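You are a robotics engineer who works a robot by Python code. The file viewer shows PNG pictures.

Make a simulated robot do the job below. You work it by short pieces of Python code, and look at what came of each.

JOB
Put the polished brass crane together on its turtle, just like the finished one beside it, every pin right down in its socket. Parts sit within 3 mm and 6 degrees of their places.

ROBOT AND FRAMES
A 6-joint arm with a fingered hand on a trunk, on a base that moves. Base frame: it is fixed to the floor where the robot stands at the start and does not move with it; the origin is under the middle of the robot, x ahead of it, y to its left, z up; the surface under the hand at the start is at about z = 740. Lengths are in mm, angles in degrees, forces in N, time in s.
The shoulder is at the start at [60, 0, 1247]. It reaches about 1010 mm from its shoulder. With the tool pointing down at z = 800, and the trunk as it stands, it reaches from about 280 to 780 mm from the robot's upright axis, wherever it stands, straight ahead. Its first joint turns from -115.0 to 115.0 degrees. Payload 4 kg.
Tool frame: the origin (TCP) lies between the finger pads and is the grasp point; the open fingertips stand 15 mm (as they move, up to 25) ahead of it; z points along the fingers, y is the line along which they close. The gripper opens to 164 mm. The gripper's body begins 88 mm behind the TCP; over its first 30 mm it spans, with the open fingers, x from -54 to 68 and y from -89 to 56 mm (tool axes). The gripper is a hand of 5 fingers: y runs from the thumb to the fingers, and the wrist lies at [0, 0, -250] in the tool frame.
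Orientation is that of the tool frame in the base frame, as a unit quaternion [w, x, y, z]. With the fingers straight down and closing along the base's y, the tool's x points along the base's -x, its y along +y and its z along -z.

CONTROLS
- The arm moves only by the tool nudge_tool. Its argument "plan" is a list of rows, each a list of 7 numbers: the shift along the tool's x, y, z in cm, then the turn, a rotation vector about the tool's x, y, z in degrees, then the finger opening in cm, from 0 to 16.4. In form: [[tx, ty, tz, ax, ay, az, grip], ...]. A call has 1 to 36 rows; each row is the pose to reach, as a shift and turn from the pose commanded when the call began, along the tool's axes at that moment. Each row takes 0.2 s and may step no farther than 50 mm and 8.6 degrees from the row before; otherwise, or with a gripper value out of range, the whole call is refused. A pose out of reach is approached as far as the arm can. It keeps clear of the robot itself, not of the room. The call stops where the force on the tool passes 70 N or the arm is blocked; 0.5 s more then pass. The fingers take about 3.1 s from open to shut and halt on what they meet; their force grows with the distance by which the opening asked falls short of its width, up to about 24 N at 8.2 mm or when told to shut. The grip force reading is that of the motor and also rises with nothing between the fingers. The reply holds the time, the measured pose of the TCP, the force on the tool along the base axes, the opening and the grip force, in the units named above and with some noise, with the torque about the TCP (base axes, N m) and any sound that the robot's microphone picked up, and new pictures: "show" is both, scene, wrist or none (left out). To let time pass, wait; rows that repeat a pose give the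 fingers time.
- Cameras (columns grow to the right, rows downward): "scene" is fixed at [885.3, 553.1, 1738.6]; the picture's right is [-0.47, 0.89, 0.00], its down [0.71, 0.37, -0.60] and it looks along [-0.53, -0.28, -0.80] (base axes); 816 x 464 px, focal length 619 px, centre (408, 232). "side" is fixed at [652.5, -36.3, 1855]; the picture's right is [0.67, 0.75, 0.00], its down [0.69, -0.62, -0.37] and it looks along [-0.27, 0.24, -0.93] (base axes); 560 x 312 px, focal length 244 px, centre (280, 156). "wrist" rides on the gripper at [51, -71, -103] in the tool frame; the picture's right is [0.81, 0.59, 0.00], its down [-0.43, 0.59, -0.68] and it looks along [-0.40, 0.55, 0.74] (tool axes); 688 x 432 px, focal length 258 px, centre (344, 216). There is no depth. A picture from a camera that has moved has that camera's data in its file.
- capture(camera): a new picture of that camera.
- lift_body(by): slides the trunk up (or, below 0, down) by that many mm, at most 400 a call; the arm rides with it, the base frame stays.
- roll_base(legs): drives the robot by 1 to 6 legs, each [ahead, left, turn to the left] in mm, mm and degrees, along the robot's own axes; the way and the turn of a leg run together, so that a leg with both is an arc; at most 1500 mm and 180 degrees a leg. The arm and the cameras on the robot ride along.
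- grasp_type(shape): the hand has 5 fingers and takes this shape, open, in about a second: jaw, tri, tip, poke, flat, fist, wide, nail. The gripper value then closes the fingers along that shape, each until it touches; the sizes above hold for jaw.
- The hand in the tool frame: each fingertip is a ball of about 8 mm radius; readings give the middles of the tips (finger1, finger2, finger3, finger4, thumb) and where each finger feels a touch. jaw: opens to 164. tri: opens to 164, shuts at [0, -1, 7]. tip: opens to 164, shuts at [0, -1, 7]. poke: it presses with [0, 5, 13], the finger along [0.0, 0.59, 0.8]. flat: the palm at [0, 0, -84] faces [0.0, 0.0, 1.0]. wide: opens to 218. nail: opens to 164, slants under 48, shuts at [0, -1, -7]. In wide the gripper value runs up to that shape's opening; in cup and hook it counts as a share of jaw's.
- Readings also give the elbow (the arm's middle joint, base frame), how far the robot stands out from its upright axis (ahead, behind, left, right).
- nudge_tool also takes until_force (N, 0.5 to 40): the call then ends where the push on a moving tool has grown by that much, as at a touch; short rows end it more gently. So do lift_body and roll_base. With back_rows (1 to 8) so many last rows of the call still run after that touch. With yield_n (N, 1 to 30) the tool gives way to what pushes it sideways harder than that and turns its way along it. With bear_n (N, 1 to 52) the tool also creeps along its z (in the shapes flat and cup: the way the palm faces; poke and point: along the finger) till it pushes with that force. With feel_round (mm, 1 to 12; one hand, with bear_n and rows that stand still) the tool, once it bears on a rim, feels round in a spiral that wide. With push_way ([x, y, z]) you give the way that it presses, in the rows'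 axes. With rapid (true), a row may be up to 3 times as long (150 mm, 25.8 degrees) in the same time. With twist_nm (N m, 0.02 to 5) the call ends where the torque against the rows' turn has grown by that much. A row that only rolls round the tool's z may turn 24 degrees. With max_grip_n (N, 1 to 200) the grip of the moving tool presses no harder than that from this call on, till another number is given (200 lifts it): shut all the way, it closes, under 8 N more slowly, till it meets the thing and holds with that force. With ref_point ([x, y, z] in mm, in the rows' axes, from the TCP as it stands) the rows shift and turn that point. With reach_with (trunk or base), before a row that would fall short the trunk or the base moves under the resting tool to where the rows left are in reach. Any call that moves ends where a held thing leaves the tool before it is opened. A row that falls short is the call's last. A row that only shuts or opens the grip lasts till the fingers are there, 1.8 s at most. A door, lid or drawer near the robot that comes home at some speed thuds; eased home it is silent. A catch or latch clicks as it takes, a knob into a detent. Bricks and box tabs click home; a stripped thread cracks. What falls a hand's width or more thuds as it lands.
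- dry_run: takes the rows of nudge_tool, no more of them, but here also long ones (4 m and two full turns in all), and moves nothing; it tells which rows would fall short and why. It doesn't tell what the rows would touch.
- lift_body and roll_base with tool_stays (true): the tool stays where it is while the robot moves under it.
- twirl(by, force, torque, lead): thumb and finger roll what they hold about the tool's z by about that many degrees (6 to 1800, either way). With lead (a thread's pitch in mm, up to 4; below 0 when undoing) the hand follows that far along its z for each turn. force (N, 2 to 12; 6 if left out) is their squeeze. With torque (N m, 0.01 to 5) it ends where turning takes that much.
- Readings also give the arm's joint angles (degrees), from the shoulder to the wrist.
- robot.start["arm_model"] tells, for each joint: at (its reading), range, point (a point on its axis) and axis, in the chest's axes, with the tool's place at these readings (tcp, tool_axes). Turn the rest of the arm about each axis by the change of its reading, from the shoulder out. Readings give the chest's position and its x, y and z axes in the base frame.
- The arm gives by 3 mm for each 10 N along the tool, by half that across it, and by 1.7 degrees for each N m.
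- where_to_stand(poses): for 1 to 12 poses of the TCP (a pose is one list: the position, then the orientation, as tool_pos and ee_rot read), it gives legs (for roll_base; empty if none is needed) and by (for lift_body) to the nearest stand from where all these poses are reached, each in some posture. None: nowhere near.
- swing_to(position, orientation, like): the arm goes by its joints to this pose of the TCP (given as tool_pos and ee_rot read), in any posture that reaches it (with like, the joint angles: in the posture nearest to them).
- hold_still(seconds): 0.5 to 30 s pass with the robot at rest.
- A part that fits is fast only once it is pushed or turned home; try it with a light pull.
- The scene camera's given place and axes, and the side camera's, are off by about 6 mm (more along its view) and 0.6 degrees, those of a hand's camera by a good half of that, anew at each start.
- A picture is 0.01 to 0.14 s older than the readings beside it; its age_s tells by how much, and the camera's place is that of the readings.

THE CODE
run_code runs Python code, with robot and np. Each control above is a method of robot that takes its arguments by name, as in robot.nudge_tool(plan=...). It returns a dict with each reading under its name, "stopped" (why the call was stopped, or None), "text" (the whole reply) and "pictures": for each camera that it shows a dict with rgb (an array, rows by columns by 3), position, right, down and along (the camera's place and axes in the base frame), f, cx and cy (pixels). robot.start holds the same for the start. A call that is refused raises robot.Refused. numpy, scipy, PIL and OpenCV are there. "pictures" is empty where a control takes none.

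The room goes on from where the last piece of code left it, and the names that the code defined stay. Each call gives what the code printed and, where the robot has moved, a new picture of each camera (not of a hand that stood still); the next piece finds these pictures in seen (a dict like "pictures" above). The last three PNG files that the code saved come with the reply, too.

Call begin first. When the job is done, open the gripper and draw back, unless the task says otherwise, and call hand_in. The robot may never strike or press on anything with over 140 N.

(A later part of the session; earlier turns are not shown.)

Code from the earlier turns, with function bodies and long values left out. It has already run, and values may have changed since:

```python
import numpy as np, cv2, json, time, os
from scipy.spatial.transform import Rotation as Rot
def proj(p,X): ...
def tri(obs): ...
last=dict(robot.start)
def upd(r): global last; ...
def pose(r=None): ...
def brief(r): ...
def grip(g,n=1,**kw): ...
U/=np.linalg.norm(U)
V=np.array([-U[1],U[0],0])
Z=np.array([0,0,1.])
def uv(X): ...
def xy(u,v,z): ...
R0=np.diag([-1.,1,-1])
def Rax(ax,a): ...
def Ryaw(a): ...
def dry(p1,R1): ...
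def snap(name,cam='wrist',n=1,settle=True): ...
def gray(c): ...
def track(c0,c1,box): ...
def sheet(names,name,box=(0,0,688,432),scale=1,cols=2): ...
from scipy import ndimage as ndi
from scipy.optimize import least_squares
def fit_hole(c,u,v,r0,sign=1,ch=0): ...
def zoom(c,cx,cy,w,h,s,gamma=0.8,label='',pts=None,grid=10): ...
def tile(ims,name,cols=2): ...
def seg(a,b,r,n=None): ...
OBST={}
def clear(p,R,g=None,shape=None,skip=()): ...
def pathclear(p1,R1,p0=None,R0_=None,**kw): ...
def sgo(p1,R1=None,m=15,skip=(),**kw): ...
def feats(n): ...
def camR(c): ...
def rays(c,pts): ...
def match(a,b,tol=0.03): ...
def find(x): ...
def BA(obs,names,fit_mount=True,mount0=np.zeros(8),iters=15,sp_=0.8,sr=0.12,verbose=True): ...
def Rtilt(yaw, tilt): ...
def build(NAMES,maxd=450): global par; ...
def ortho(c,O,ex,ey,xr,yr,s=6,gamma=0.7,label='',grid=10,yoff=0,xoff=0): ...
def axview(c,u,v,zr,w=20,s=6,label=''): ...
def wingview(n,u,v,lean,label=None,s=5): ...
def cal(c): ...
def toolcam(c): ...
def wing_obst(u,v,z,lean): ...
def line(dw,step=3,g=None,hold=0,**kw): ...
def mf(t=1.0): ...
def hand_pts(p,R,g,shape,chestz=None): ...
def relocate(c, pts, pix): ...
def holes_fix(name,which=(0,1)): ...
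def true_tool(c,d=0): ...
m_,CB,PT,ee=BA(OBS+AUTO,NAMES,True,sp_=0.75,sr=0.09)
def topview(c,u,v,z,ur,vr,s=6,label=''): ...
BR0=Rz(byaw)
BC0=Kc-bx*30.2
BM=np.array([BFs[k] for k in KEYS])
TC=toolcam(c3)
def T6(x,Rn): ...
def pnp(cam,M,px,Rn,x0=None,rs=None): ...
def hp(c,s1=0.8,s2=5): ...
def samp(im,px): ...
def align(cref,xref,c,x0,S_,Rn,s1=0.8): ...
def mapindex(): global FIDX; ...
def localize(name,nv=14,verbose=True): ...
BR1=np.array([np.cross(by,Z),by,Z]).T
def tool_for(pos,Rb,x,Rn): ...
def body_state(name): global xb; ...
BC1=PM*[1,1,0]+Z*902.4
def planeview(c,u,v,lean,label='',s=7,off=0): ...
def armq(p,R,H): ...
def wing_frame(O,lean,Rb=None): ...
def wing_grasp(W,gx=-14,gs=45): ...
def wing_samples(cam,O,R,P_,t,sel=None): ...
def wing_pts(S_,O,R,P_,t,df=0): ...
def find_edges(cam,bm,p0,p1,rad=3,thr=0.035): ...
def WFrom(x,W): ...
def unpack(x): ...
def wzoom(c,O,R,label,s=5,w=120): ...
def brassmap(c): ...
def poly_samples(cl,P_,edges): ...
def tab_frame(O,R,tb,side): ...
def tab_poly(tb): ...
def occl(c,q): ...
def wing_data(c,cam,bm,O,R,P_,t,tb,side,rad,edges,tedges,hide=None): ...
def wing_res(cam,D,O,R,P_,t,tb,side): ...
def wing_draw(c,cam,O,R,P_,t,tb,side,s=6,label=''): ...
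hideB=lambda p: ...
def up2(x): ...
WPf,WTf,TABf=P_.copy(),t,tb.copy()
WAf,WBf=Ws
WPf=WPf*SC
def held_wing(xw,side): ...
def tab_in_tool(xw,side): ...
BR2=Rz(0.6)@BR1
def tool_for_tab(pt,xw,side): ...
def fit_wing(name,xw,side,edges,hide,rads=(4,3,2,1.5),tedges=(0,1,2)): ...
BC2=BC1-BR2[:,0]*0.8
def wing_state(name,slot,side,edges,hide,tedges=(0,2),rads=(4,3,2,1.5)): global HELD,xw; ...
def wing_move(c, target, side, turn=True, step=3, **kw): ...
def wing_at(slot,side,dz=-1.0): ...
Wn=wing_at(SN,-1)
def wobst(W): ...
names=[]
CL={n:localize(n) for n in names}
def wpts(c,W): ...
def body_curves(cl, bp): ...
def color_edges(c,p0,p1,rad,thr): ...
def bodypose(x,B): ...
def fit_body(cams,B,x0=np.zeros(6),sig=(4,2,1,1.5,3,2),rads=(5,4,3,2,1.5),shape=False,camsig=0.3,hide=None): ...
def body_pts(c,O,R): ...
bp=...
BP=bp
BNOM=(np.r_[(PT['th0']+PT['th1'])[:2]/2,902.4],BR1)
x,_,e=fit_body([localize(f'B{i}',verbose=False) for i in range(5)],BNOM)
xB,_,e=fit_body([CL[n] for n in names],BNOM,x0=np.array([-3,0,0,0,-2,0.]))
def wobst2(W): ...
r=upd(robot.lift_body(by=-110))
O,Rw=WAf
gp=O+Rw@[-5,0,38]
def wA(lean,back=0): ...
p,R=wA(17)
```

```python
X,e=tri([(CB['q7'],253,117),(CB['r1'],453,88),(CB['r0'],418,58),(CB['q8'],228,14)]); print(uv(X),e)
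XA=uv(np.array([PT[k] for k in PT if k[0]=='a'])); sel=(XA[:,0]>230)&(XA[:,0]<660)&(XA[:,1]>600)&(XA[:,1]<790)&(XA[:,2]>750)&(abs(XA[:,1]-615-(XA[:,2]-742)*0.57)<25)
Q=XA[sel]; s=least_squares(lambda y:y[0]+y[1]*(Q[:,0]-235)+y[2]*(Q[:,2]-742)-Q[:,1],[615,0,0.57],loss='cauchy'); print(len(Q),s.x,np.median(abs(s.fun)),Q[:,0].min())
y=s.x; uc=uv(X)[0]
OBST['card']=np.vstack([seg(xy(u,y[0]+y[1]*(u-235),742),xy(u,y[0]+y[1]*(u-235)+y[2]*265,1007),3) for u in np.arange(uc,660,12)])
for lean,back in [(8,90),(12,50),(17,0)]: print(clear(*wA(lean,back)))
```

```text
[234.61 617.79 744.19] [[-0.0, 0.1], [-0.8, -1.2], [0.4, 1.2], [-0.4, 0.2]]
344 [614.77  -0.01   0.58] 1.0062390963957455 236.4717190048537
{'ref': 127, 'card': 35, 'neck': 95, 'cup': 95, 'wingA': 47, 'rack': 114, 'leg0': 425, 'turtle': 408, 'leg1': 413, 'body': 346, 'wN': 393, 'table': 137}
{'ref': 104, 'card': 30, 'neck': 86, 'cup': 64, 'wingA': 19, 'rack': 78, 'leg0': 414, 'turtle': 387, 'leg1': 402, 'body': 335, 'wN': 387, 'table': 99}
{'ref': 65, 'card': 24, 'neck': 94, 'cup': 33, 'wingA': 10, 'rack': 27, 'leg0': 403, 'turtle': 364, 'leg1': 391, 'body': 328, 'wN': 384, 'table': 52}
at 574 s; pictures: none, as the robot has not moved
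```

```python
sgo(xy(150,640,1020),Ryaw(-35),m=25,step=25)
sgo(*wA(8,90),m=25,step=15,astep=3); sgo(*wA(12,50),m=15,step=8,astep=2,until_force=4)
snap('gWA0',n=2); c0=localize('gWA0')
sgo(*wA(17.5,0),m=5,step=4,astep=1,until_force=3)
snap('gWA1',n=2); c=localize('gWA1'); pt,Rt=true_tool(c); print('grasp point in tool',Rt.T@(gp-pt))
P_,t=WPf,WTf; WA1=(WAf[0]-Z*0.5,WAf[1])
tile([wzoom(c0,*WA1,'',s=5,w=160),wzoom(c,*WA1,'',s=5,w=160)],'a.png',cols=2)
```

```text
at uv [ 147.89  640.61 1019.8 ] err [-1.38  1.71 -0.2 ] ang 0.26 F [-0.2, 0.7, 0.1] gap 39.4 J [-45.7, 45.7, 0.0, 85.0, 0.0, 49.3, -9.2]
at uv [111.18 696.21 896.5 ] err [-0.73 -1.11 -1.52] ang 0.35 F [-0.3, -0.2, -0.6] gap 39.4 J [-50.4, 72.1, 0.0, 54.8, -2.4, 60.5, -3.0]
at uv [112.78 683.42 861.4 ] err [ 1.33  1.09 -0.  ] ang 0.27 F [-0.2, -0.4, -0.7] gap 39.4 J [-50.5, 77.8, 0.0, 49.5, -3.1, 64.1, -2.8]
loc gWA0 n 4 inl 1 x [-0.25 -0.48  0.46 -0.04 -0.04 -0.06] sd [0.64 0.57 0.55]
at uv [114.   661.23 816.2 ] err [-0.31 -0.85  0.64] ang 0.23 F [0.2, -1.0, 1.0] gap 39.4 J [-50.3, 87.0, 0.0, 39.7, -3.1, 70.6, -3.2]
loc gWA1 n 1 inl 1 x [-0.27 -0.56  0.18 -0.02 -0.01 -0.07] sd [0.66 0.56 0.5 ]
grasp point in tool [0.9  0.96 6.7 ]
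at 585 s; pictures: scene, wrist, side, a.png
```

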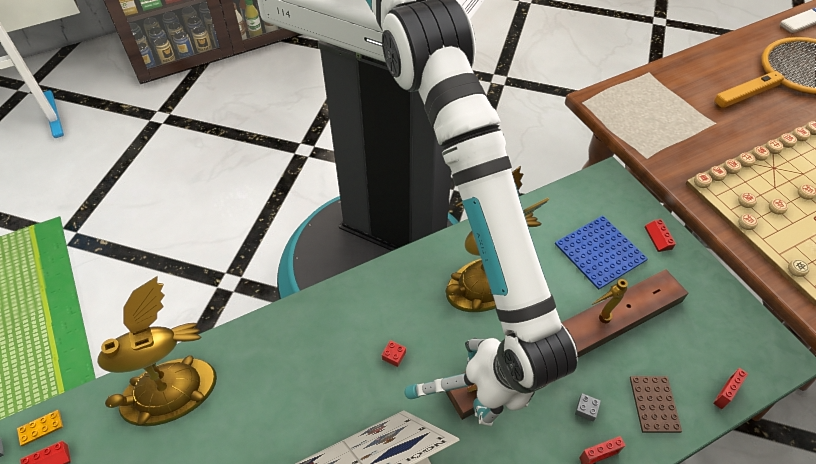

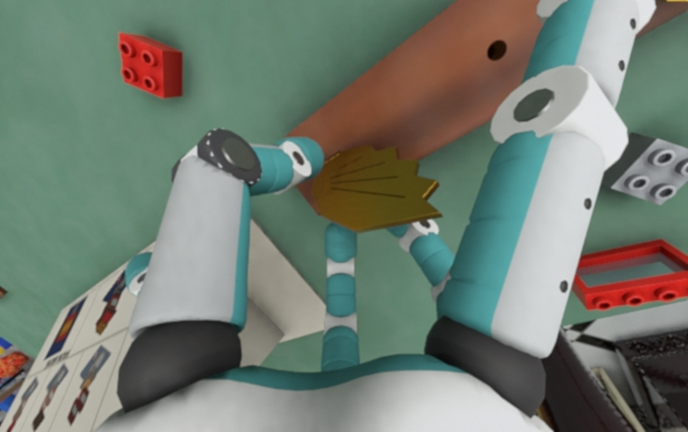

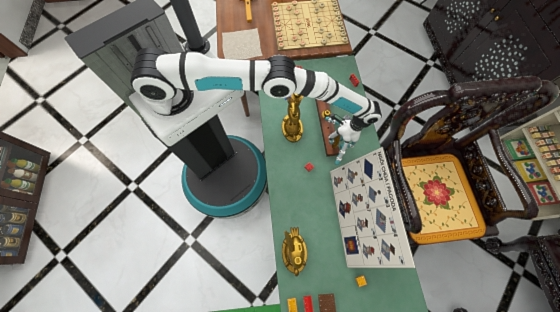

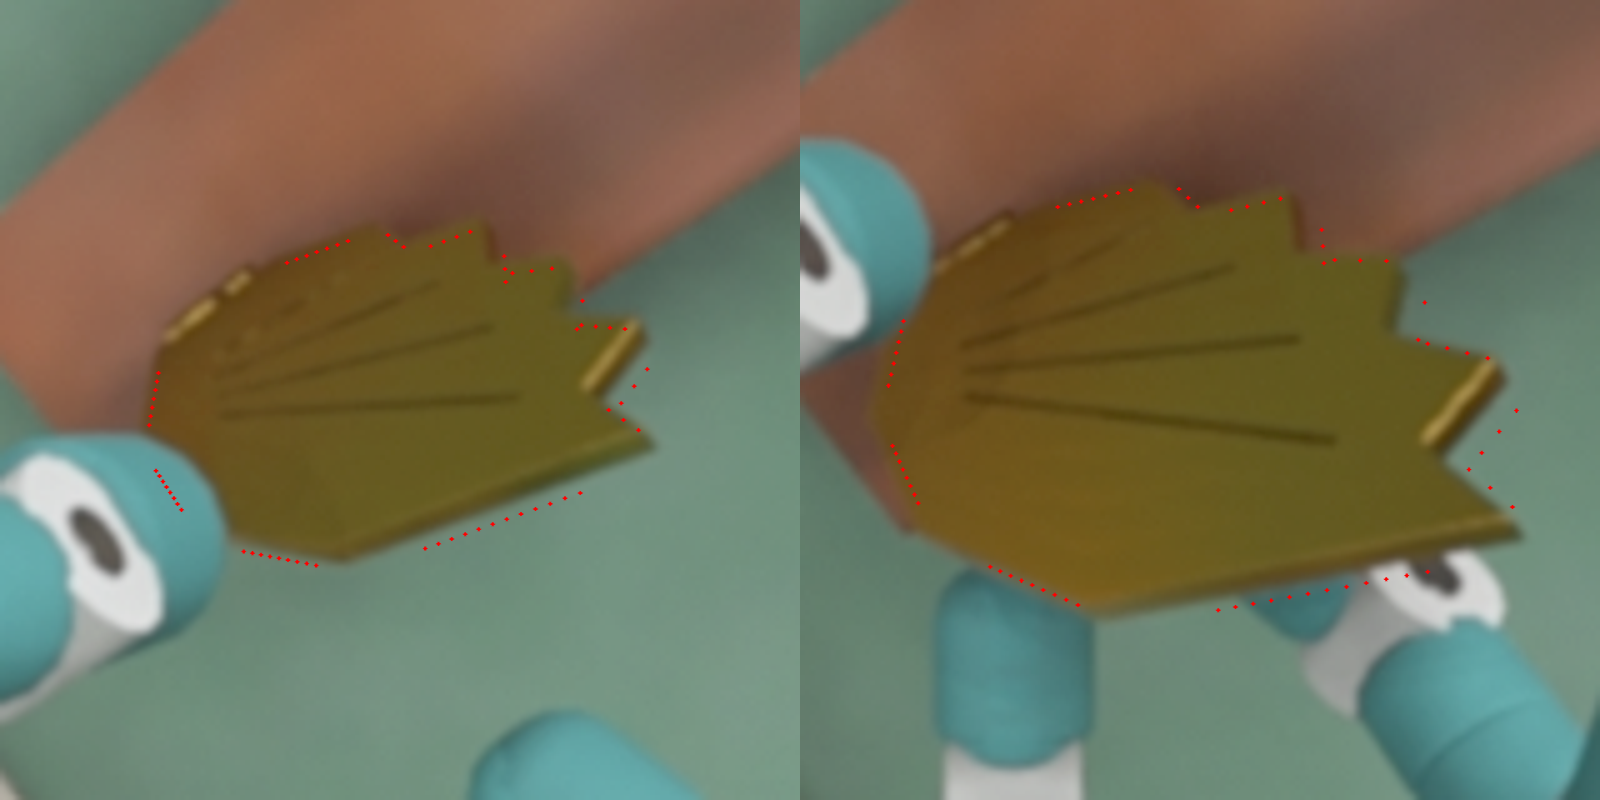

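```python
p,R=wA(20); d1=dry(p,R); d2=dry(p+Z*35,R); print(d1[:60],d2[:60],clear(p,R))
if d1.startswith('every') and d2.startswith('every'): sgo(p,R,m=5,step=3,astep=1,until_force=3)
r=grip(14,2); G=0; r=grip(0,3,max_grip_n=20); brief(r); print(r.get('touch'),r['fingertips'],mf())
c0=cal(snap('gWA2',n=2)); pt,Rt=true_tool(c0); xw=np.r_[Rt.T@(WA1[0]-pt),Rot.from_matrix(Rt.T@WA1[1]@R0.T).as_rotvec(degrees=True)]
xw=fit_wing('gWA2',xw,1,range(2,13),hideB,tedges=(),rads=(6,5,4,3,2,1.5)); x_a=xw.copy()
r=line((0,0,10),step=1.5,until_force=6); brief(r); print(mf())
if not r['stopped']:
    r=line((0,0,25),step=2,until_force=6); brief(r); print(mf(),last.get('touch'))
c2=cal(snap('gWA3',n=3)); xw=fit_wing('gWA3',xw,1,range(2,13),hideB,tedges=(),rads=(8,6,5,4,3,2,1.5))
tile([wing_draw(c0,TC,*T6(x_a,R0),WPf,WTf,TABf,1),wing_draw(c2,TC,*T6(xw,R0),WPf,WTf,TABf,1)],'a.png',cols=2)
```

```text
every row is in reach
fingertips at the last pose, as now be every row is in reach
fingertips at the last pose, as now be {'ref': 48, 'card': 23, 'neck': 93, 'cup': 34, 'wingA': 10, 'rack': 25, 'leg0': 404, 'turtle': 366, 'leg1': 392, 'body': 328, 'wN': 384, 'table': 51}
at uv [115.25 662.23 815.4 ] err [ 1.12 -0.99 -0.07] ang 0.41 F [-0.4, -0.6, 0.1] gap 39.4 J [-50.6, 91.5, 0.0, 31.4, -3.6, 76.8, -3.3]
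t 590.0 pos [470.5, 477.4, 813.3] q [-0.035, 0.294, 0.939, -0.172] F [-0.4, -2.9, 0.6] T [-0.03, 0.03, 0.01] gap 1.2 gf 20.4 stop None
[None, [2.9, 3.0, 6.9], [-4.4, 3.4, 6.4], None, [-0.8, -3.1, 5.7]] [[102.6, -33.0, -3.3], [6.6, 7.0, 7.3], [-4.9, 7.0, 7.5], [-101.9, -33.0, -1.8], [-0.1, -7.0, 5.3]] [-0.15 -2.77  0.39]
wing [-5.71 -2.44 44.67  4.3  -0.11 -0.12] res 0.1349117679644412 [72]
t 593.4 pos [472.8, 479.4, 825.1] q [-0.035, 0.294, 0.94, -0.171] F [-0.4, -0.3, -1.4] T [0.04, -0.04, -0.01] gap 0.7 gf 20.4 stop None
[-0.11  0.29 -0.7 ]
t 597.5 pos [472.4, 478.3, 849.2] q [-0.035, 0.294, 0.94, -0.171] F [-0.6, 0.1, -0.7] T [0.0, 0.03, -0.02] gap 0.9 gf 20.1 stop None
[ 0.1   0.12 -0.99] [None, [4.7, 4.5, 6.9], [-4.0, 4.3, 6.4], None, [0.4, -2.2, 5.9]]
wing [-6.64 -4.39 44.25  9.55 -1.82  1.28] res 0.1103118877973263 [81]
at 599 s; pictures: scene, wrist, side, a.png
```

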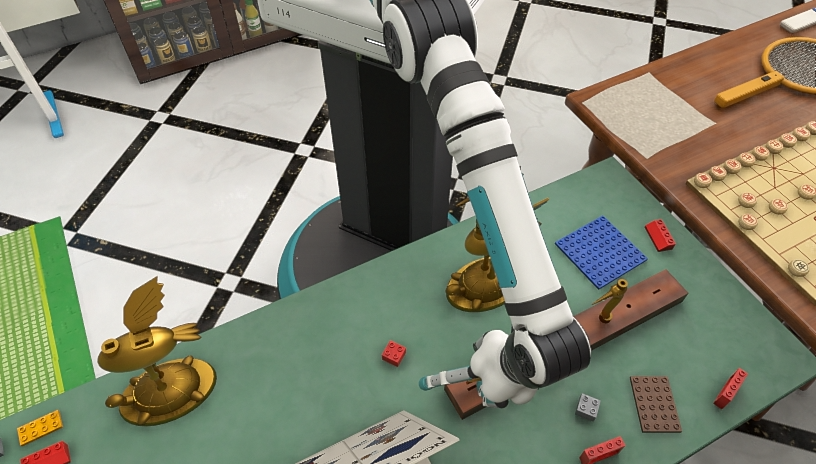

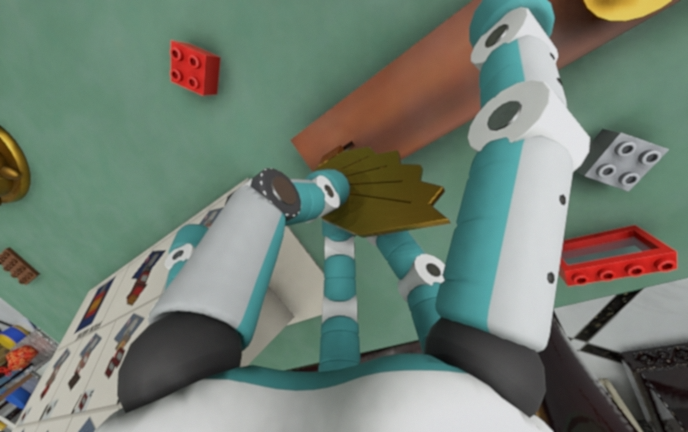

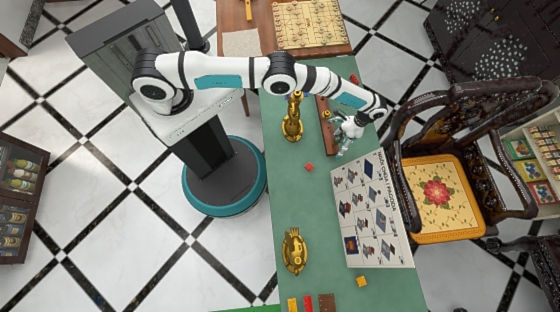

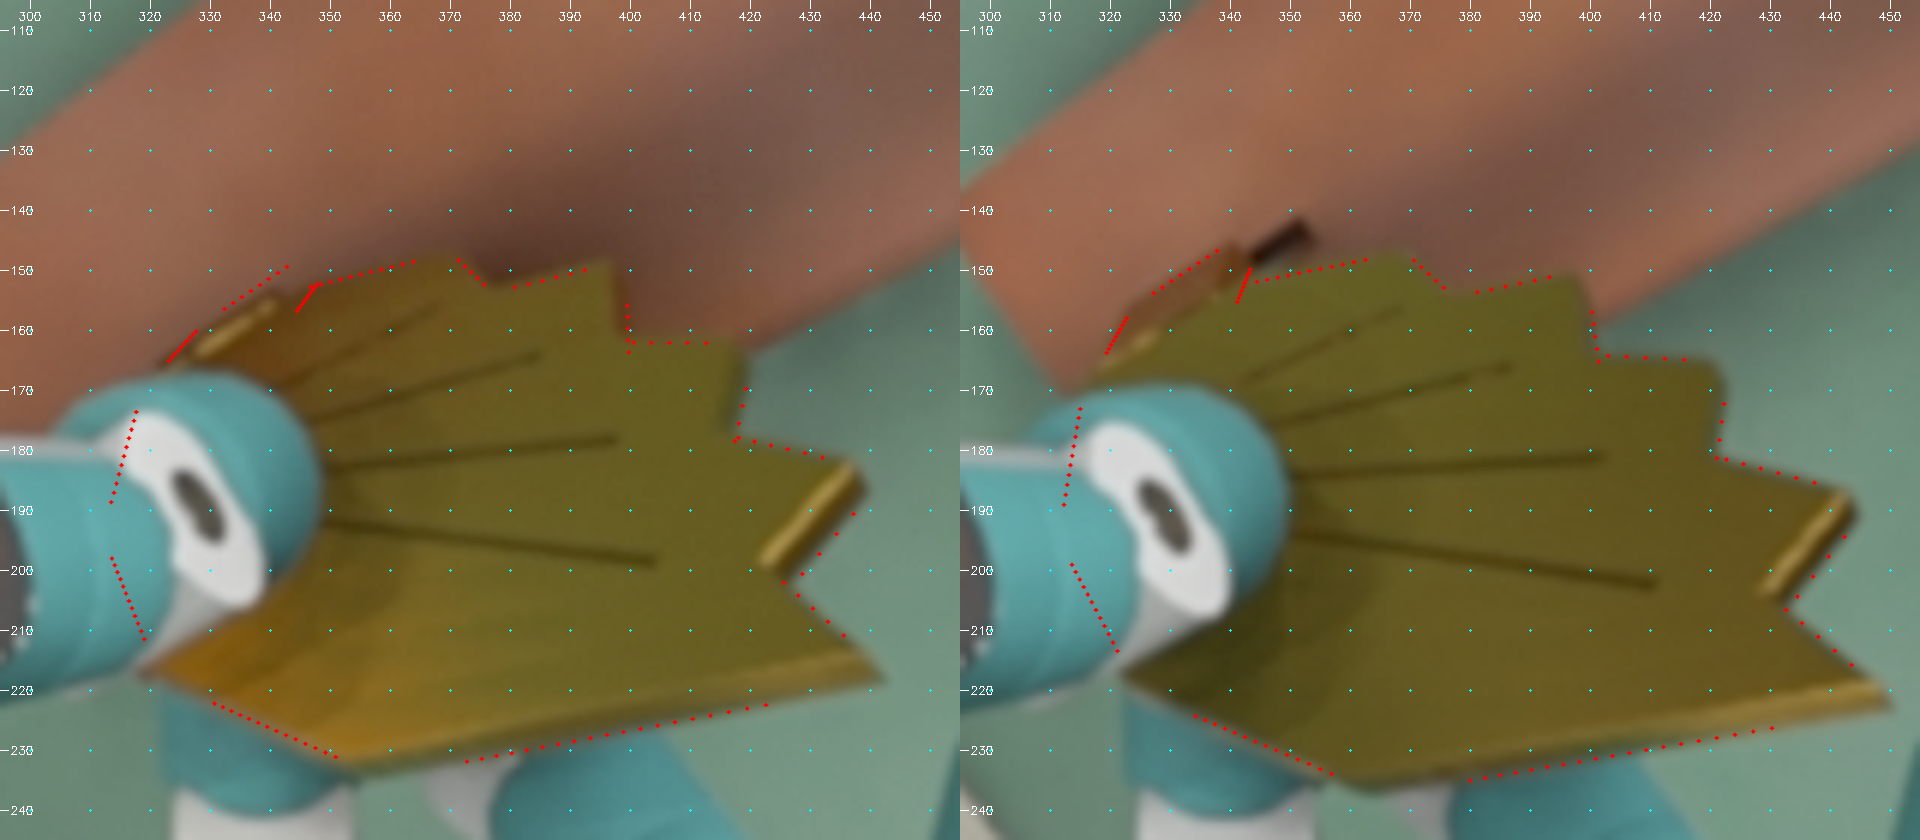

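```python
HELD=held_wing(xw,1); del OBST['wingA']
def fit_wing_world(cams,W_,side,edges=range(1,13),rads=(8,6,4,3,2,1.5),hide=None):
    xx=np.zeros(6); bms=[brassmap(c) for c in cams]
    for rad in rads:
        O,R=WFrom(xx,W_); D=[wing_data(c,c,bm,O,R,WPf,WTf,TABf,side,rad,edges,[],hide) for c,bm in zip(cams,bms)]
        s=least_squares(lambda y:np.concatenate([wing_res(c,d_,*WFrom(y,W_),WPf,WTf,TABf,side) for c,d_ in zip(cams,D)]+[y/[1,1,1,3,3,2]]),xx,loss='cauchy'); xx=s.x
    return WFrom(xx,W_),np.median(abs(s.fun))*0.3
BO,BR2=bodypose(xB,BNOM); BC2=BO; SN=BC2+BR2@[-11.9,-9.95,25.35]; SF=BC2+BR2@[-11.9,9.95,25.35]; SK=BC2+BR2@[30.2,0,29.25]
Wn0=wing_at(SN,-1); Wn,e=fit_wing_world([CL['C0'],CL['C1'],CL['C2'],localize('vWB0')],Wn0,-1)
print('wing N vs its slot',BR2.T@(Wn[0]-SN),Rot.from_matrix(BR2.T@Wn[1]@Wn0[1].T@BR2).as_rotvec(degrees=True),e)
OBST['wN']=wobst(Wn)
sgo(pose()[0]+Z*50-V*10,Rax(U,10)@pose()[1],step=10,astep=2,m=10)
sgo(xy(150,640,1020),Ryaw(-35),m=25,step=15,astep=2); sgo(xy(250,560,1040),m=25,step=20)
r=upd(robot.lift_body(by=110)); brief(r)
sgo(xy(520,450,1120),m=25,step=20)
p,R=tool_for_tab(SF+Z*45,xw,1); print(uv(p),uv(R.T),dry(p,R)[:40],clear(p,R)); print(clear(*tool_for_tab(SF-Z*23,xw,1),skip=('body',),g=30))
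sgo(p,R,step=12,astep=2,m=10)
snap('pWA0',n=3); c=localize('pWA0'); x1=fit_wing('pWA0',xw,1,range(2,13),hideB,tedges=(),rads=(8,6,5,4,3,2,1.5)); print(last.get('touch'))
tile([wing_draw(c,TC,*T6(x1,R0),WPf,WTf,TABf,1),zoom(c,350,120,140,120,7,pts=body_pts(c,BC2,BR2))],'a.png',cols=2)
```

```text
loc vWB0 n 40 inl 25 x [ 0.95 -0.53 -0.11  0.05 -0.12  0.05] sd [0.27 0.46 0.45]
wing N vs its slot [ 2.22 -0.2  -0.97] [ 0.54 -1.43 -0.88] 0.30511920296296585
at uv [114.91 652.23 900.2 ] err [ 0.62 -1.1   0.8 ] ang 0.46 F [1.2, -0.1, -0.8] gap 1.8 J [-50.1, 66.2, 0.0, 66.5, -3.2, 57.3, -3.1]
at uv [ 149.75  639.35 1020.  ] err [-0.58 -0.39  0.  ] ang 0.20 F [-0.9, -0.3, -1.0] gap 1.4 J [-45.7, 45.5, 0.0, 85.2, -0.1, 49.2, -9.0]
at uv [ 248.69  559.73 1039.7 ] err [-1.23  0.53 -0.3 ] ang 0.41 F [-1.0, 0.7, -1.7] gap 1.4 J [-34.2, 36.7, 0.0, 97.8, -0.2, 45.0, -20.5]
t 608.0 pos [525.5, 316.2, 1149.9] q [0.002, 0.302, 0.953, 0.002] F [0.4, -0.8, -1.2] T [-0.01, -0.03, 0.0] gap 1.5 gf 20.1 stop None
at uv [ 518.98  449.81 1118.4 ] err [-0.94  0.43 -1.6 ] ang 0.16 F [-0.7, -0.1, -0.7] gap 1.5 J [-6.5, 48.4, 0.0, 81.9, 0.1, 49.2, -48.3]
[ 547.44  425.72 1036.17] [[-1.    0.04 -0.01]
 [ 0.04  0.97 -0.22]
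 [ 0.01 -0.22 -0.97]] every row is in reach
fingertips at the  {'ref': 361, 'card': 264, 'neck': 602, 'cup': 568, 'rack': 450, 'leg0': 79, 'turtle': 187, 'leg1': 76, 'body': 39, 'wN': 33, 'table': 230}
{'ref': 362, 'card': 229, 'neck': 586, 'cup': 542, 'rack': 410, 'leg0': 19, 'turtle': 119, 'leg1': 10, 'wN': 13, 'table': 162}
at uv [ 547.96  426.98 1036.3 ] err [1.14 0.73 0.13] ang 0.55 F [-0.4, -0.6, -0.6] gap 1.5 J [-6.9, 63.7, 0.0, 67.2, -11.1, 57.6, -39.3]
loc pWA0 n 141 inl 107 x [-0.17 -0.58 -0.4  -0.1   0.1  -0.01] sd [0.19 0.33 0.18]
wing [-7.64 -5.32 43.38 10.04 -3.79  2.1 ] res 0.10329493096456628 [75]
[None, [4.6, 5.0, 7.2], [-2.8, 4.8, 6.0], None, [0.2, -1.2, 5.7]]
at 615 s; pictures: scene, wrist, side, a.png
```

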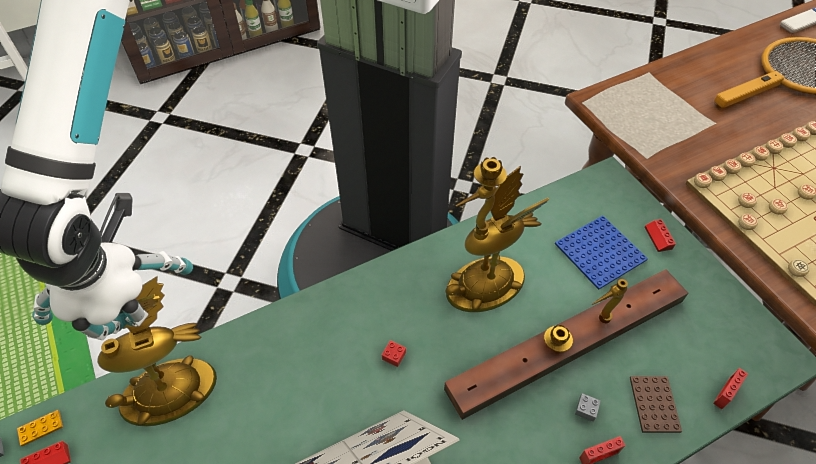

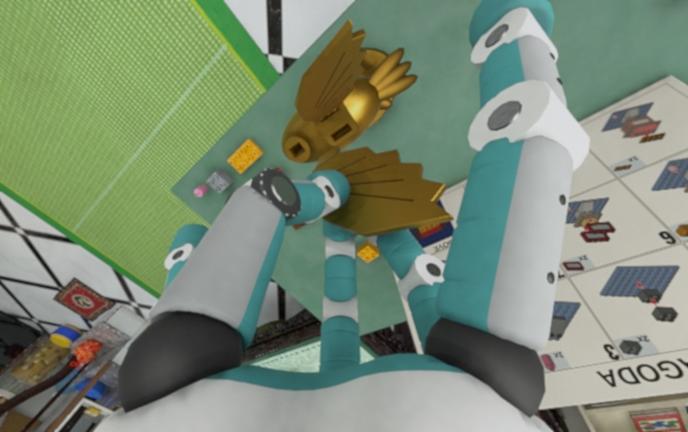

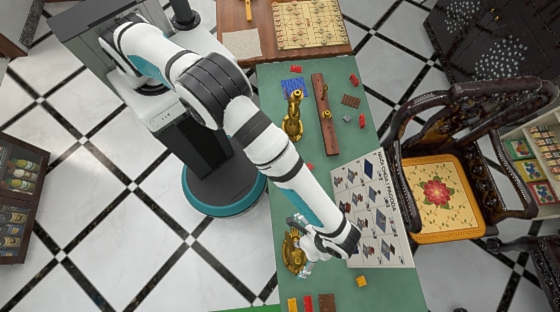

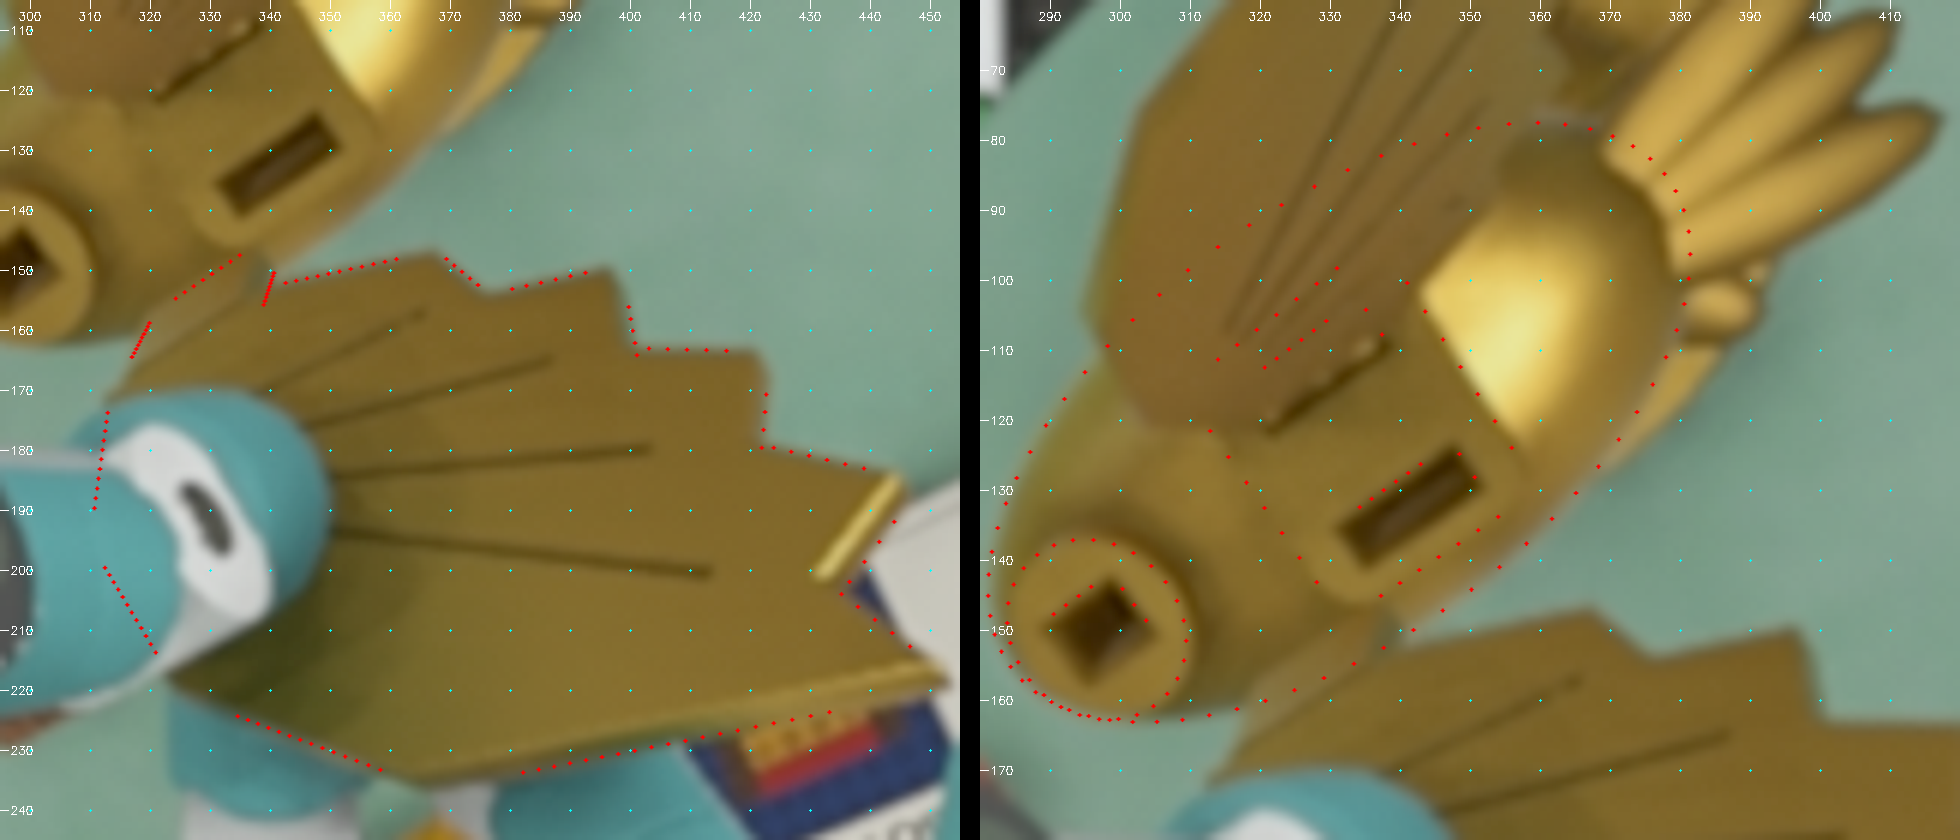

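```python
xw=x1; BZ=BR2[:,2]
wing_move(c,SF+BZ*18,1,until_force=3)
c,e,rot=wing_state('pWA1',SF,1,range(2,12),hideB,tedges=(),rads=(4,3,2,1.5))
wing_move(c,SF+BZ*5,1,until_force=2,step=1.5)
c,e,rot=wing_state('pWA2',SF,1,range(2,12),hideB,tedges=(),rads=(4,3,2,1.5))
```

```text
t 617.4 pos [692.2, 34.6, 1009.3] q [-0.045, 0.315, 0.943, -0.1] F [0.7, 0.2, -1.6] T [0.0, -0.02, 0.0] gap 0.8 gf 20.5 stop None
loc pWA1 n 143 inl 115 x [ 1.41 -0.4   0.2  -0.02 -0.03 -0.01] sd [0.17 0.31 0.15]
wing [-7.99 -4.97 43.61 10.24 -4.14  1.97] res 0.10523562966050787 [68]
tab tip - slot (body axes) [ 0.46 -0.74 18.5 ] rot [-0.32 -0.28  0.07] [None, [3.8, 4.9, 6.4], [-4.7, 4.0, 6.0], None, [0.2, -1.8, 5.8]]
t 620.2 pos [692.2, 36.1, 994.9] q [-0.045, 0.315, 0.943, -0.1] F [0.5, -0.7, -1.7] T [-0.03, -0.01, 0.01] gap 0.7 gf 20.1 stop None
loc pWA2 n 148 inl 107 x [ 0.25 -0.06  0.76 -0.04  0.02  0.13] sd [0.19 0.3  0.14]
wing [-8.11 -4.74 43.8  10.43 -4.14  2.03] res 0.08882308762428862 [70]
tab tip - slot (body axes) [ 0.52 -0.23  4.7 ] rot [-0.51 -0.3   0.01] [None, [3.1, 5.0, 7.6], [-4.2, 3.2, 6.3], None, [0.3, -1.0, 5.3]]
at 621 s; pictures: scene, wrist, side, a.png
```

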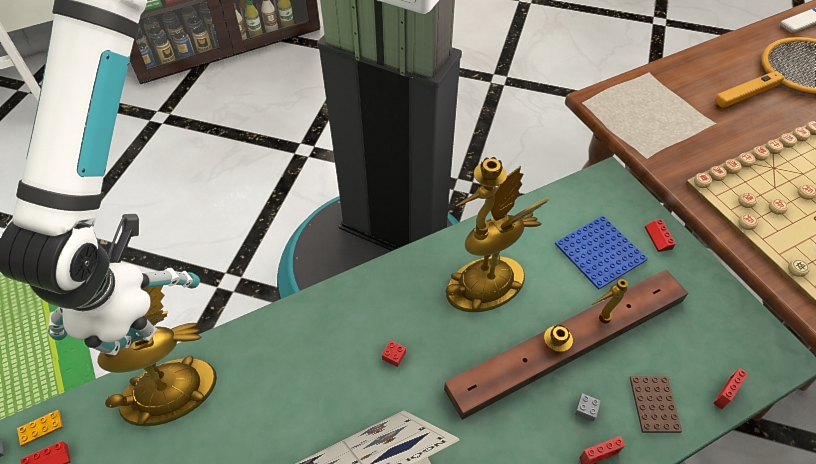

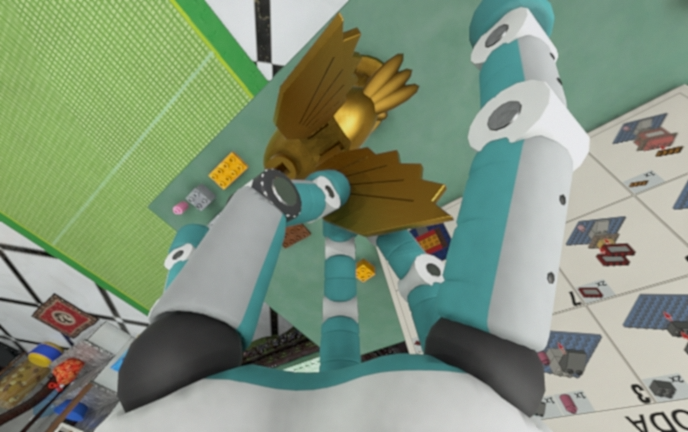

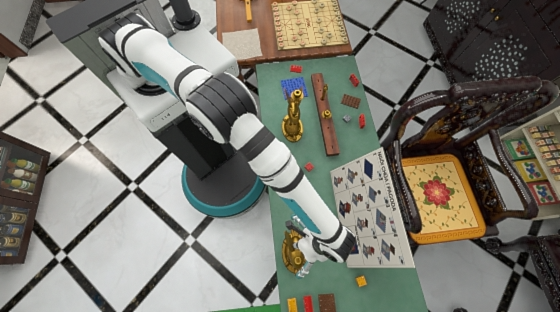

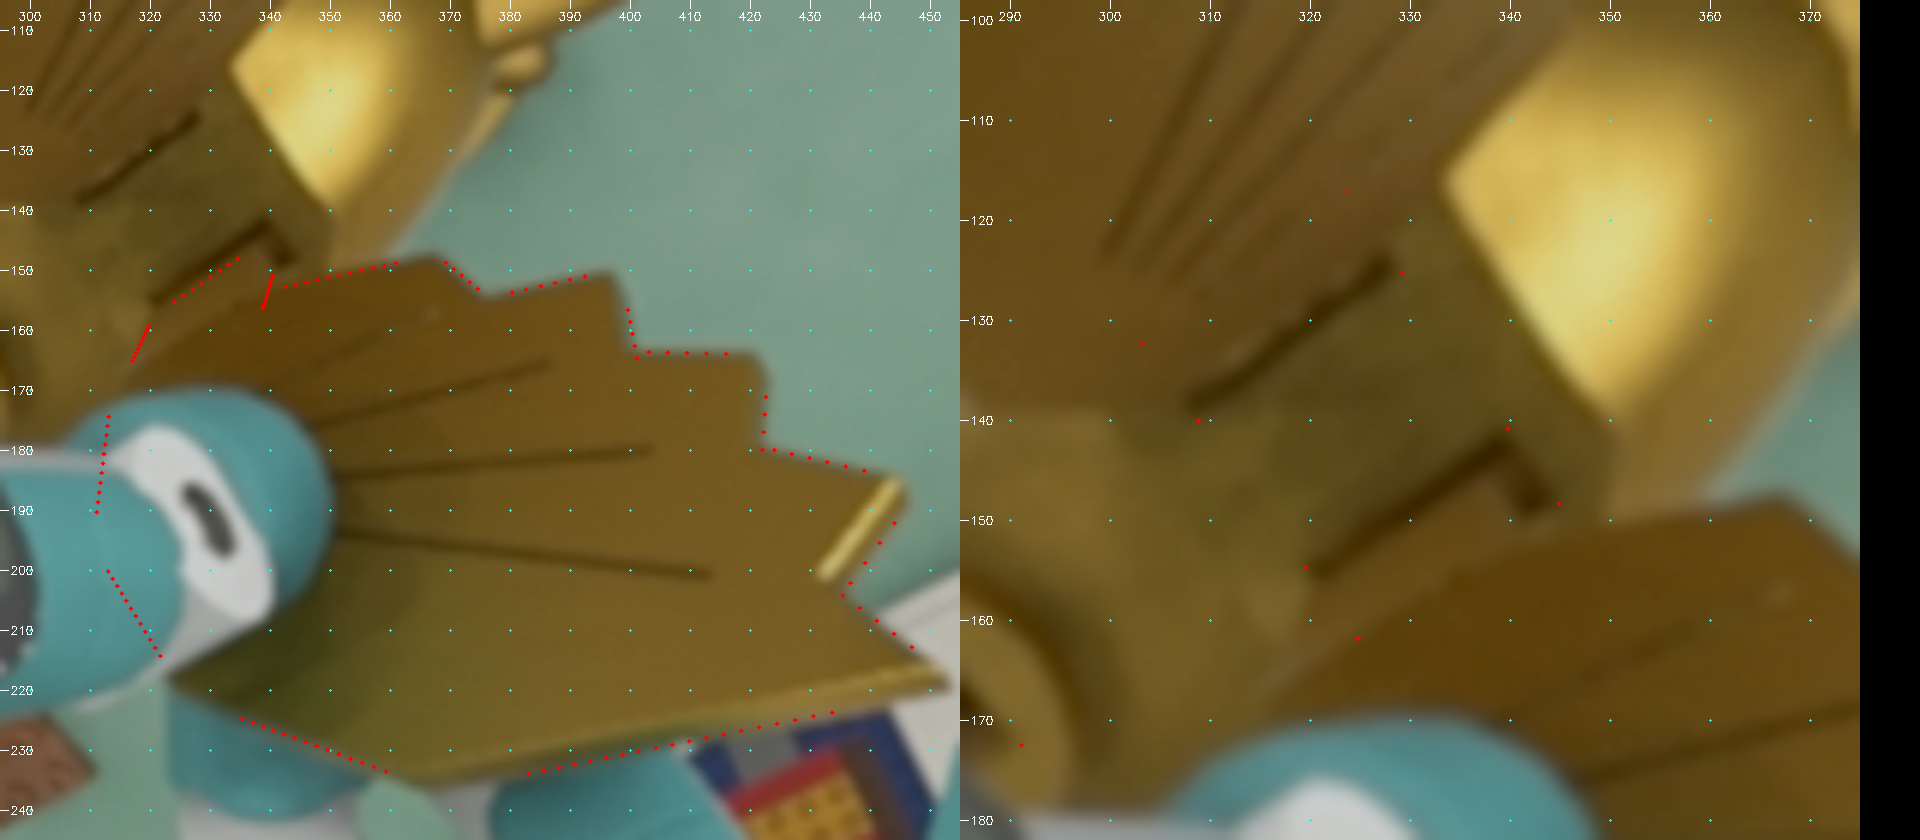

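```python
r=line(BR2@[-0.4,0.2,-12],step=0.8,until_force=2); brief(r); print(mf())
c,e,rot=wing_state('pWA3',SF,1,range(2,12),hideB,tedges=(),rads=(4,3,2,1.5))
if not r['stopped'] and (BR2.T@e)[2]<-4:
    r=line(BR2@[0,0,-20],step=0.8,until_force=3); brief(r); print(mf())
    c,e,rot=wing_state('pWA4',SF,1,range(2,12),hideB,tedges=(),rads=(4,3,2,1.5))
```

```text
t 624.5 pos [692.8, 35.7, 984.2] q [-0.045, 0.315, 0.943, -0.1] F [0.6, -0.5, -1.2] T [0.04, -0.02, 0.01] gap 0.8 gf 19.5 stop None
[ 0.24 -0.13 -1.07]
loc pWA3 n 134 inl 107 x [ 0.95  0.2   0.77  0.01  0.02 -0.03] sd [0.2  0.33 0.14]
wing [-8.19 -4.59 43.68 10.17 -4.1   2.35] res 0.10140778310446524 [70]
tab tip - slot (body axes) [ 0.38  0.41 -6.93] rot [-0.28 -0.36 -0.3 ] [None, [2.3, 5.8, 7.1], [-4.7, 3.6, 6.4], None, [0.3, -1.2, 6.4]]
STOP: stopped in row 26: the force on the tool changed by as much as was asked; the commanded pose now lies on the row's line, as far along as the tool got
t 631.8 pos [692.4, 35.1, 966.2] q [-0.045, 0.315, 0.943, -0.1] F [0.2, 0.0, 1.0] T [0.04, 0.04, -0.03] gap 1.3 gf 20.1 stop stopped in row 26: the force on the tool changed by as much as was asked; the commanded pose now lies on the row's line, as far along as the tool got
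[-0.07  0.25  0.93]
loc pWA4 n 139 inl 106 x [ 0.09  0.38  0.31 -0.01 -0.02 -0.  ] sd [0.18 0.31 0.13]
wing [-8.   -5.49 43.3  11.28 -4.04  2.92] res 0.11212101904212389 [68]
tab tip - slot (body axes) [  0.7   -1.15 -24.34] rot [-1.4  -0.47 -0.85] [None, [3.8, 5.3, 6.6], [-4.4, 4.0, 6.0], None, [-0.5, -0.9, 5.5]]
at 633 s; pictures: scene, wrist, side, a.png
```

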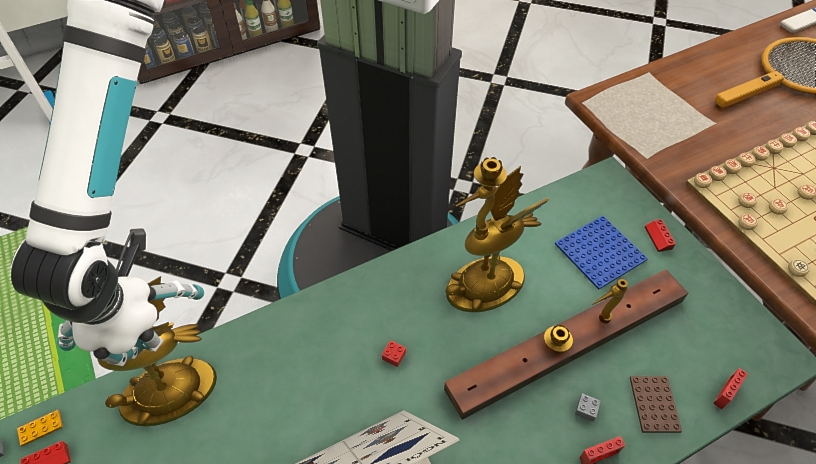

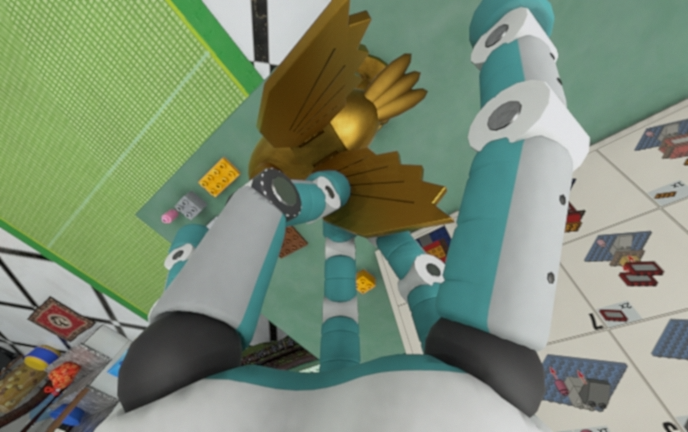

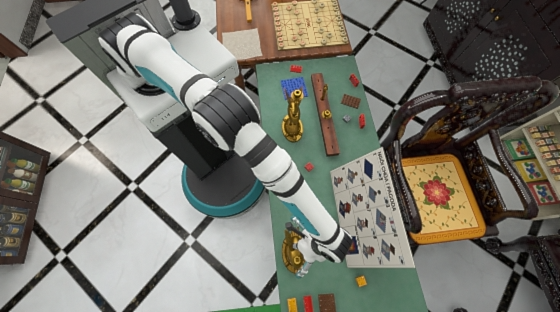

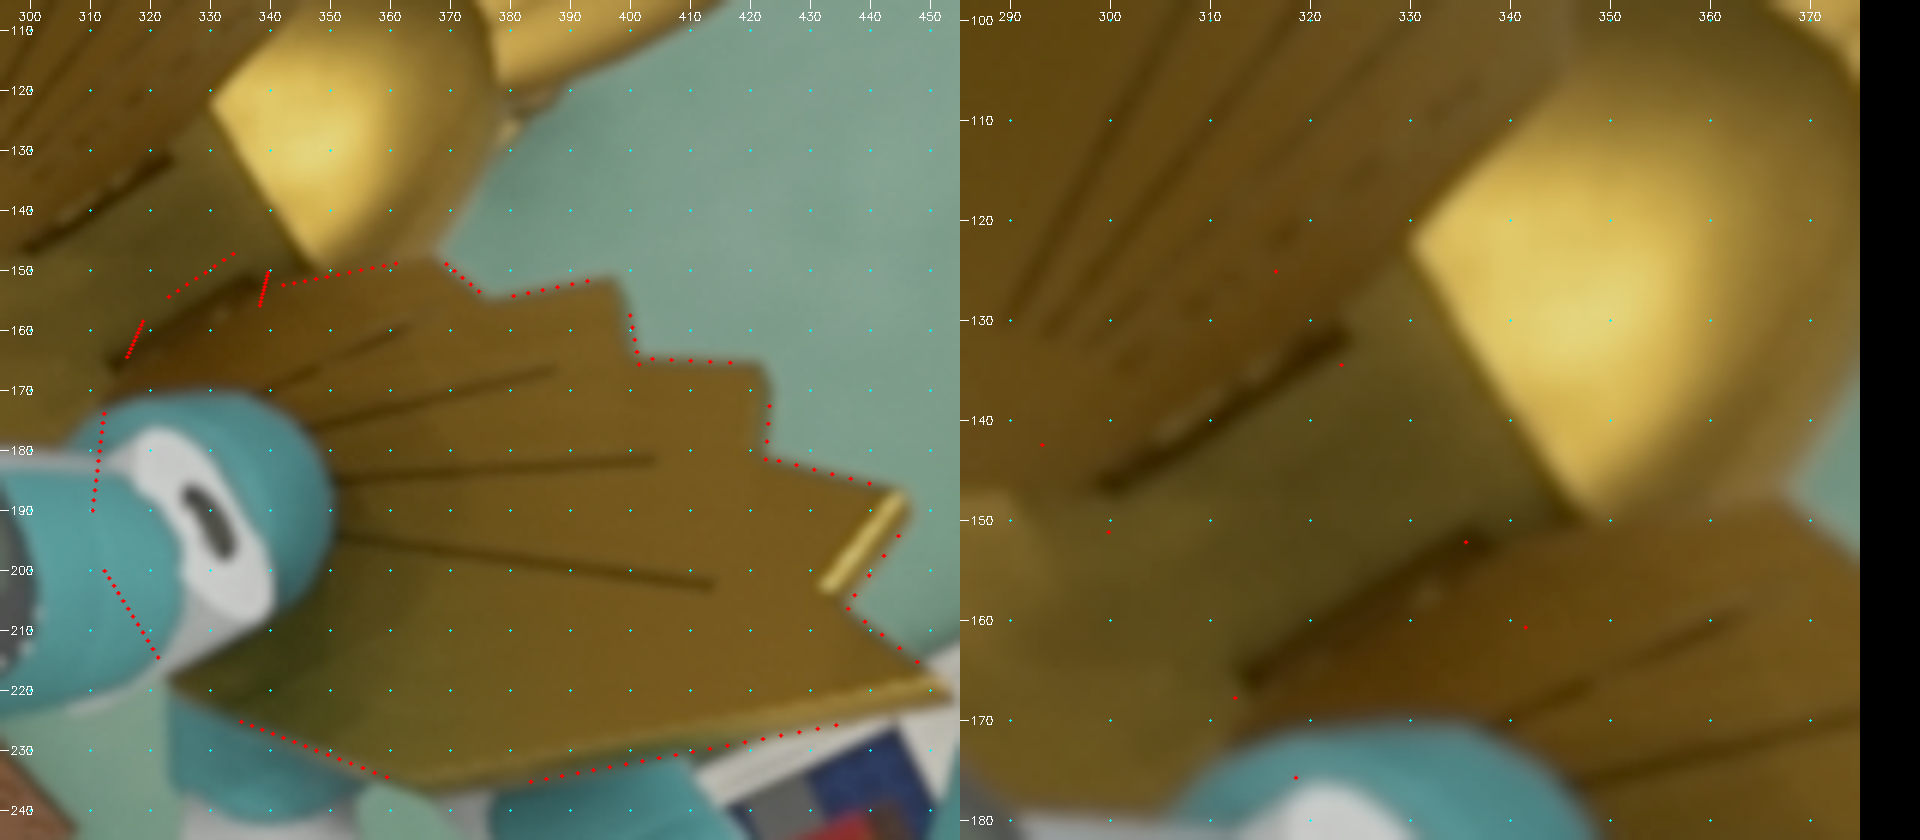

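```python
G=12; grip(12,2); G=30; r=grip(30,2); HELD=None; brief(r)
Wf=wing_at(SF,1); OBST['wF']=wobst(Wf)
r=line(Wf[1][:,2]*70,step=5,until_force=3); brief(r)
sgo(BC1+Z*190+V*20,Ryaw(-38),astep=5,m=8)
r=upd(robot.grasp_type(shape='jaw')); G=110; grip(110,3)
names=[]
for i,(yaw,off,z) in enumerate([(30,0,140),(72,0,140),(-90,0,140),(-218,0,140)]):
    R=Ryaw(yaw); look=R@np.array([-0.588,0.809,0])
    if yaw==-90: sgo(BC1+Z*z,Ryaw(-10),astep=8,m=10)
    sgo(BC1+Z*z+look*off+U*5,R,astep=8,m=10); snap(f'D{i}',n=3); names.append(f'D{i}')
CL={n:localize(n) for n in names}
xB,_,e=fit_body([CL[n] for n in names],BNOM,x0=xB); print('body now',xB,e)
tile([zoom(CL[n],344,125,160,140,5,pts=body_pts(CL[n],*bodypose(xB,BNOM)),label=n) for n in names],'a.png',cols=2)
```

```text
t 635.9 pos [693.7, 35.4, 966.6] q [-0.046, 0.315, 0.943, -0.1] F [0.9, 0.1, -0.1] T [0.02, 0.02, 0.03] gap 30.5 gf 0.1 stop None
t 639.1 pos [708.1, 58.0, 1030.9] q [-0.045, 0.315, 0.943, -0.1] F [0.4, -0.4, 0.7] T [0.0, -0.02, -0.03] gap 30.5 gf 0.1 stop None
at uv [ 570.36  420.9  1091.5 ] err [-0.11  0.44 -0.9 ] ang 0.59 F [0.0, -0.2, -0.3] gap 31.0 J [-1.3, 54.4, 0.0, 75.2, 0.8, 50.4, -51.6]
at uv [ 576.64  399.32 1043.1 ] err [ 0.04 -1.6   0.7 ] ang 0.47 F [0.4, 0.4, -1.2] gap 109.7 J [0.2, 58.4, 0.0, 75.8, -0.4, 45.7, -119.7]
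at uv [ 575.69  401.21 1043.  ] err [0.34 0.5  0.6 ] ang 0.18 F [1.1, -0.5, 0.8] gap 109.7 J [0.2, 58.4, 0.0, 75.8, 0.0, 45.6, -162.4]
at uv [ 571.6   400.43 1042.7 ] err [ 0.64 -0.66  0.3 ] ang 0.38 F [-1.0, 0.0, -0.2] gap 109.7 J [0.0, 58.2, 0.0, 76.4, 0.1, 45.7, -80.0]
at uv [ 574.67  399.52 1041.1 ] err [-1.46 -0.3  -1.3 ] ang 0.36 F [0.4, -0.2, -0.1] gap 109.7 J [0.2, 58.3, 0.0, 76.1, 0.0, 45.3, 0.0]
at uv [ 576.46  401.5  1043.7 ] err [1.14 0.3  1.3 ] ang 0.17 F [0.7, 0.0, -0.1] gap 109.7 J [0.2, 58.4, 0.0, 75.5, 0.2, 45.9, 127.8]
loc D0 n 44 inl 34 x [-0.36 -0.69  0.61  0.   -0.01  0.  ] sd [0.4  0.45 0.4 ]
loc D1 n 33 inl 15 x [-0.67  0.69  0.49  0.05  0.05  0.  ] sd [0.44 0.4  0.41]
loc D2 n 125 inl 74 x [-0.07  0.6   0.6   0.01  0.01 -0.06] sd [0.28 0.27 0.31]
loc D3 n 31 inl 16 x [-0.25 -0.22 -0.52 -0.01 -0.   -0.11] sd [0.38 0.55 0.4 ]
body now [-4.19 -1.43  0.43 -0.08 -4.45 -1.15] 0.2112146885568435
at 660 s; pictures: scene, wrist, side, a.png
```

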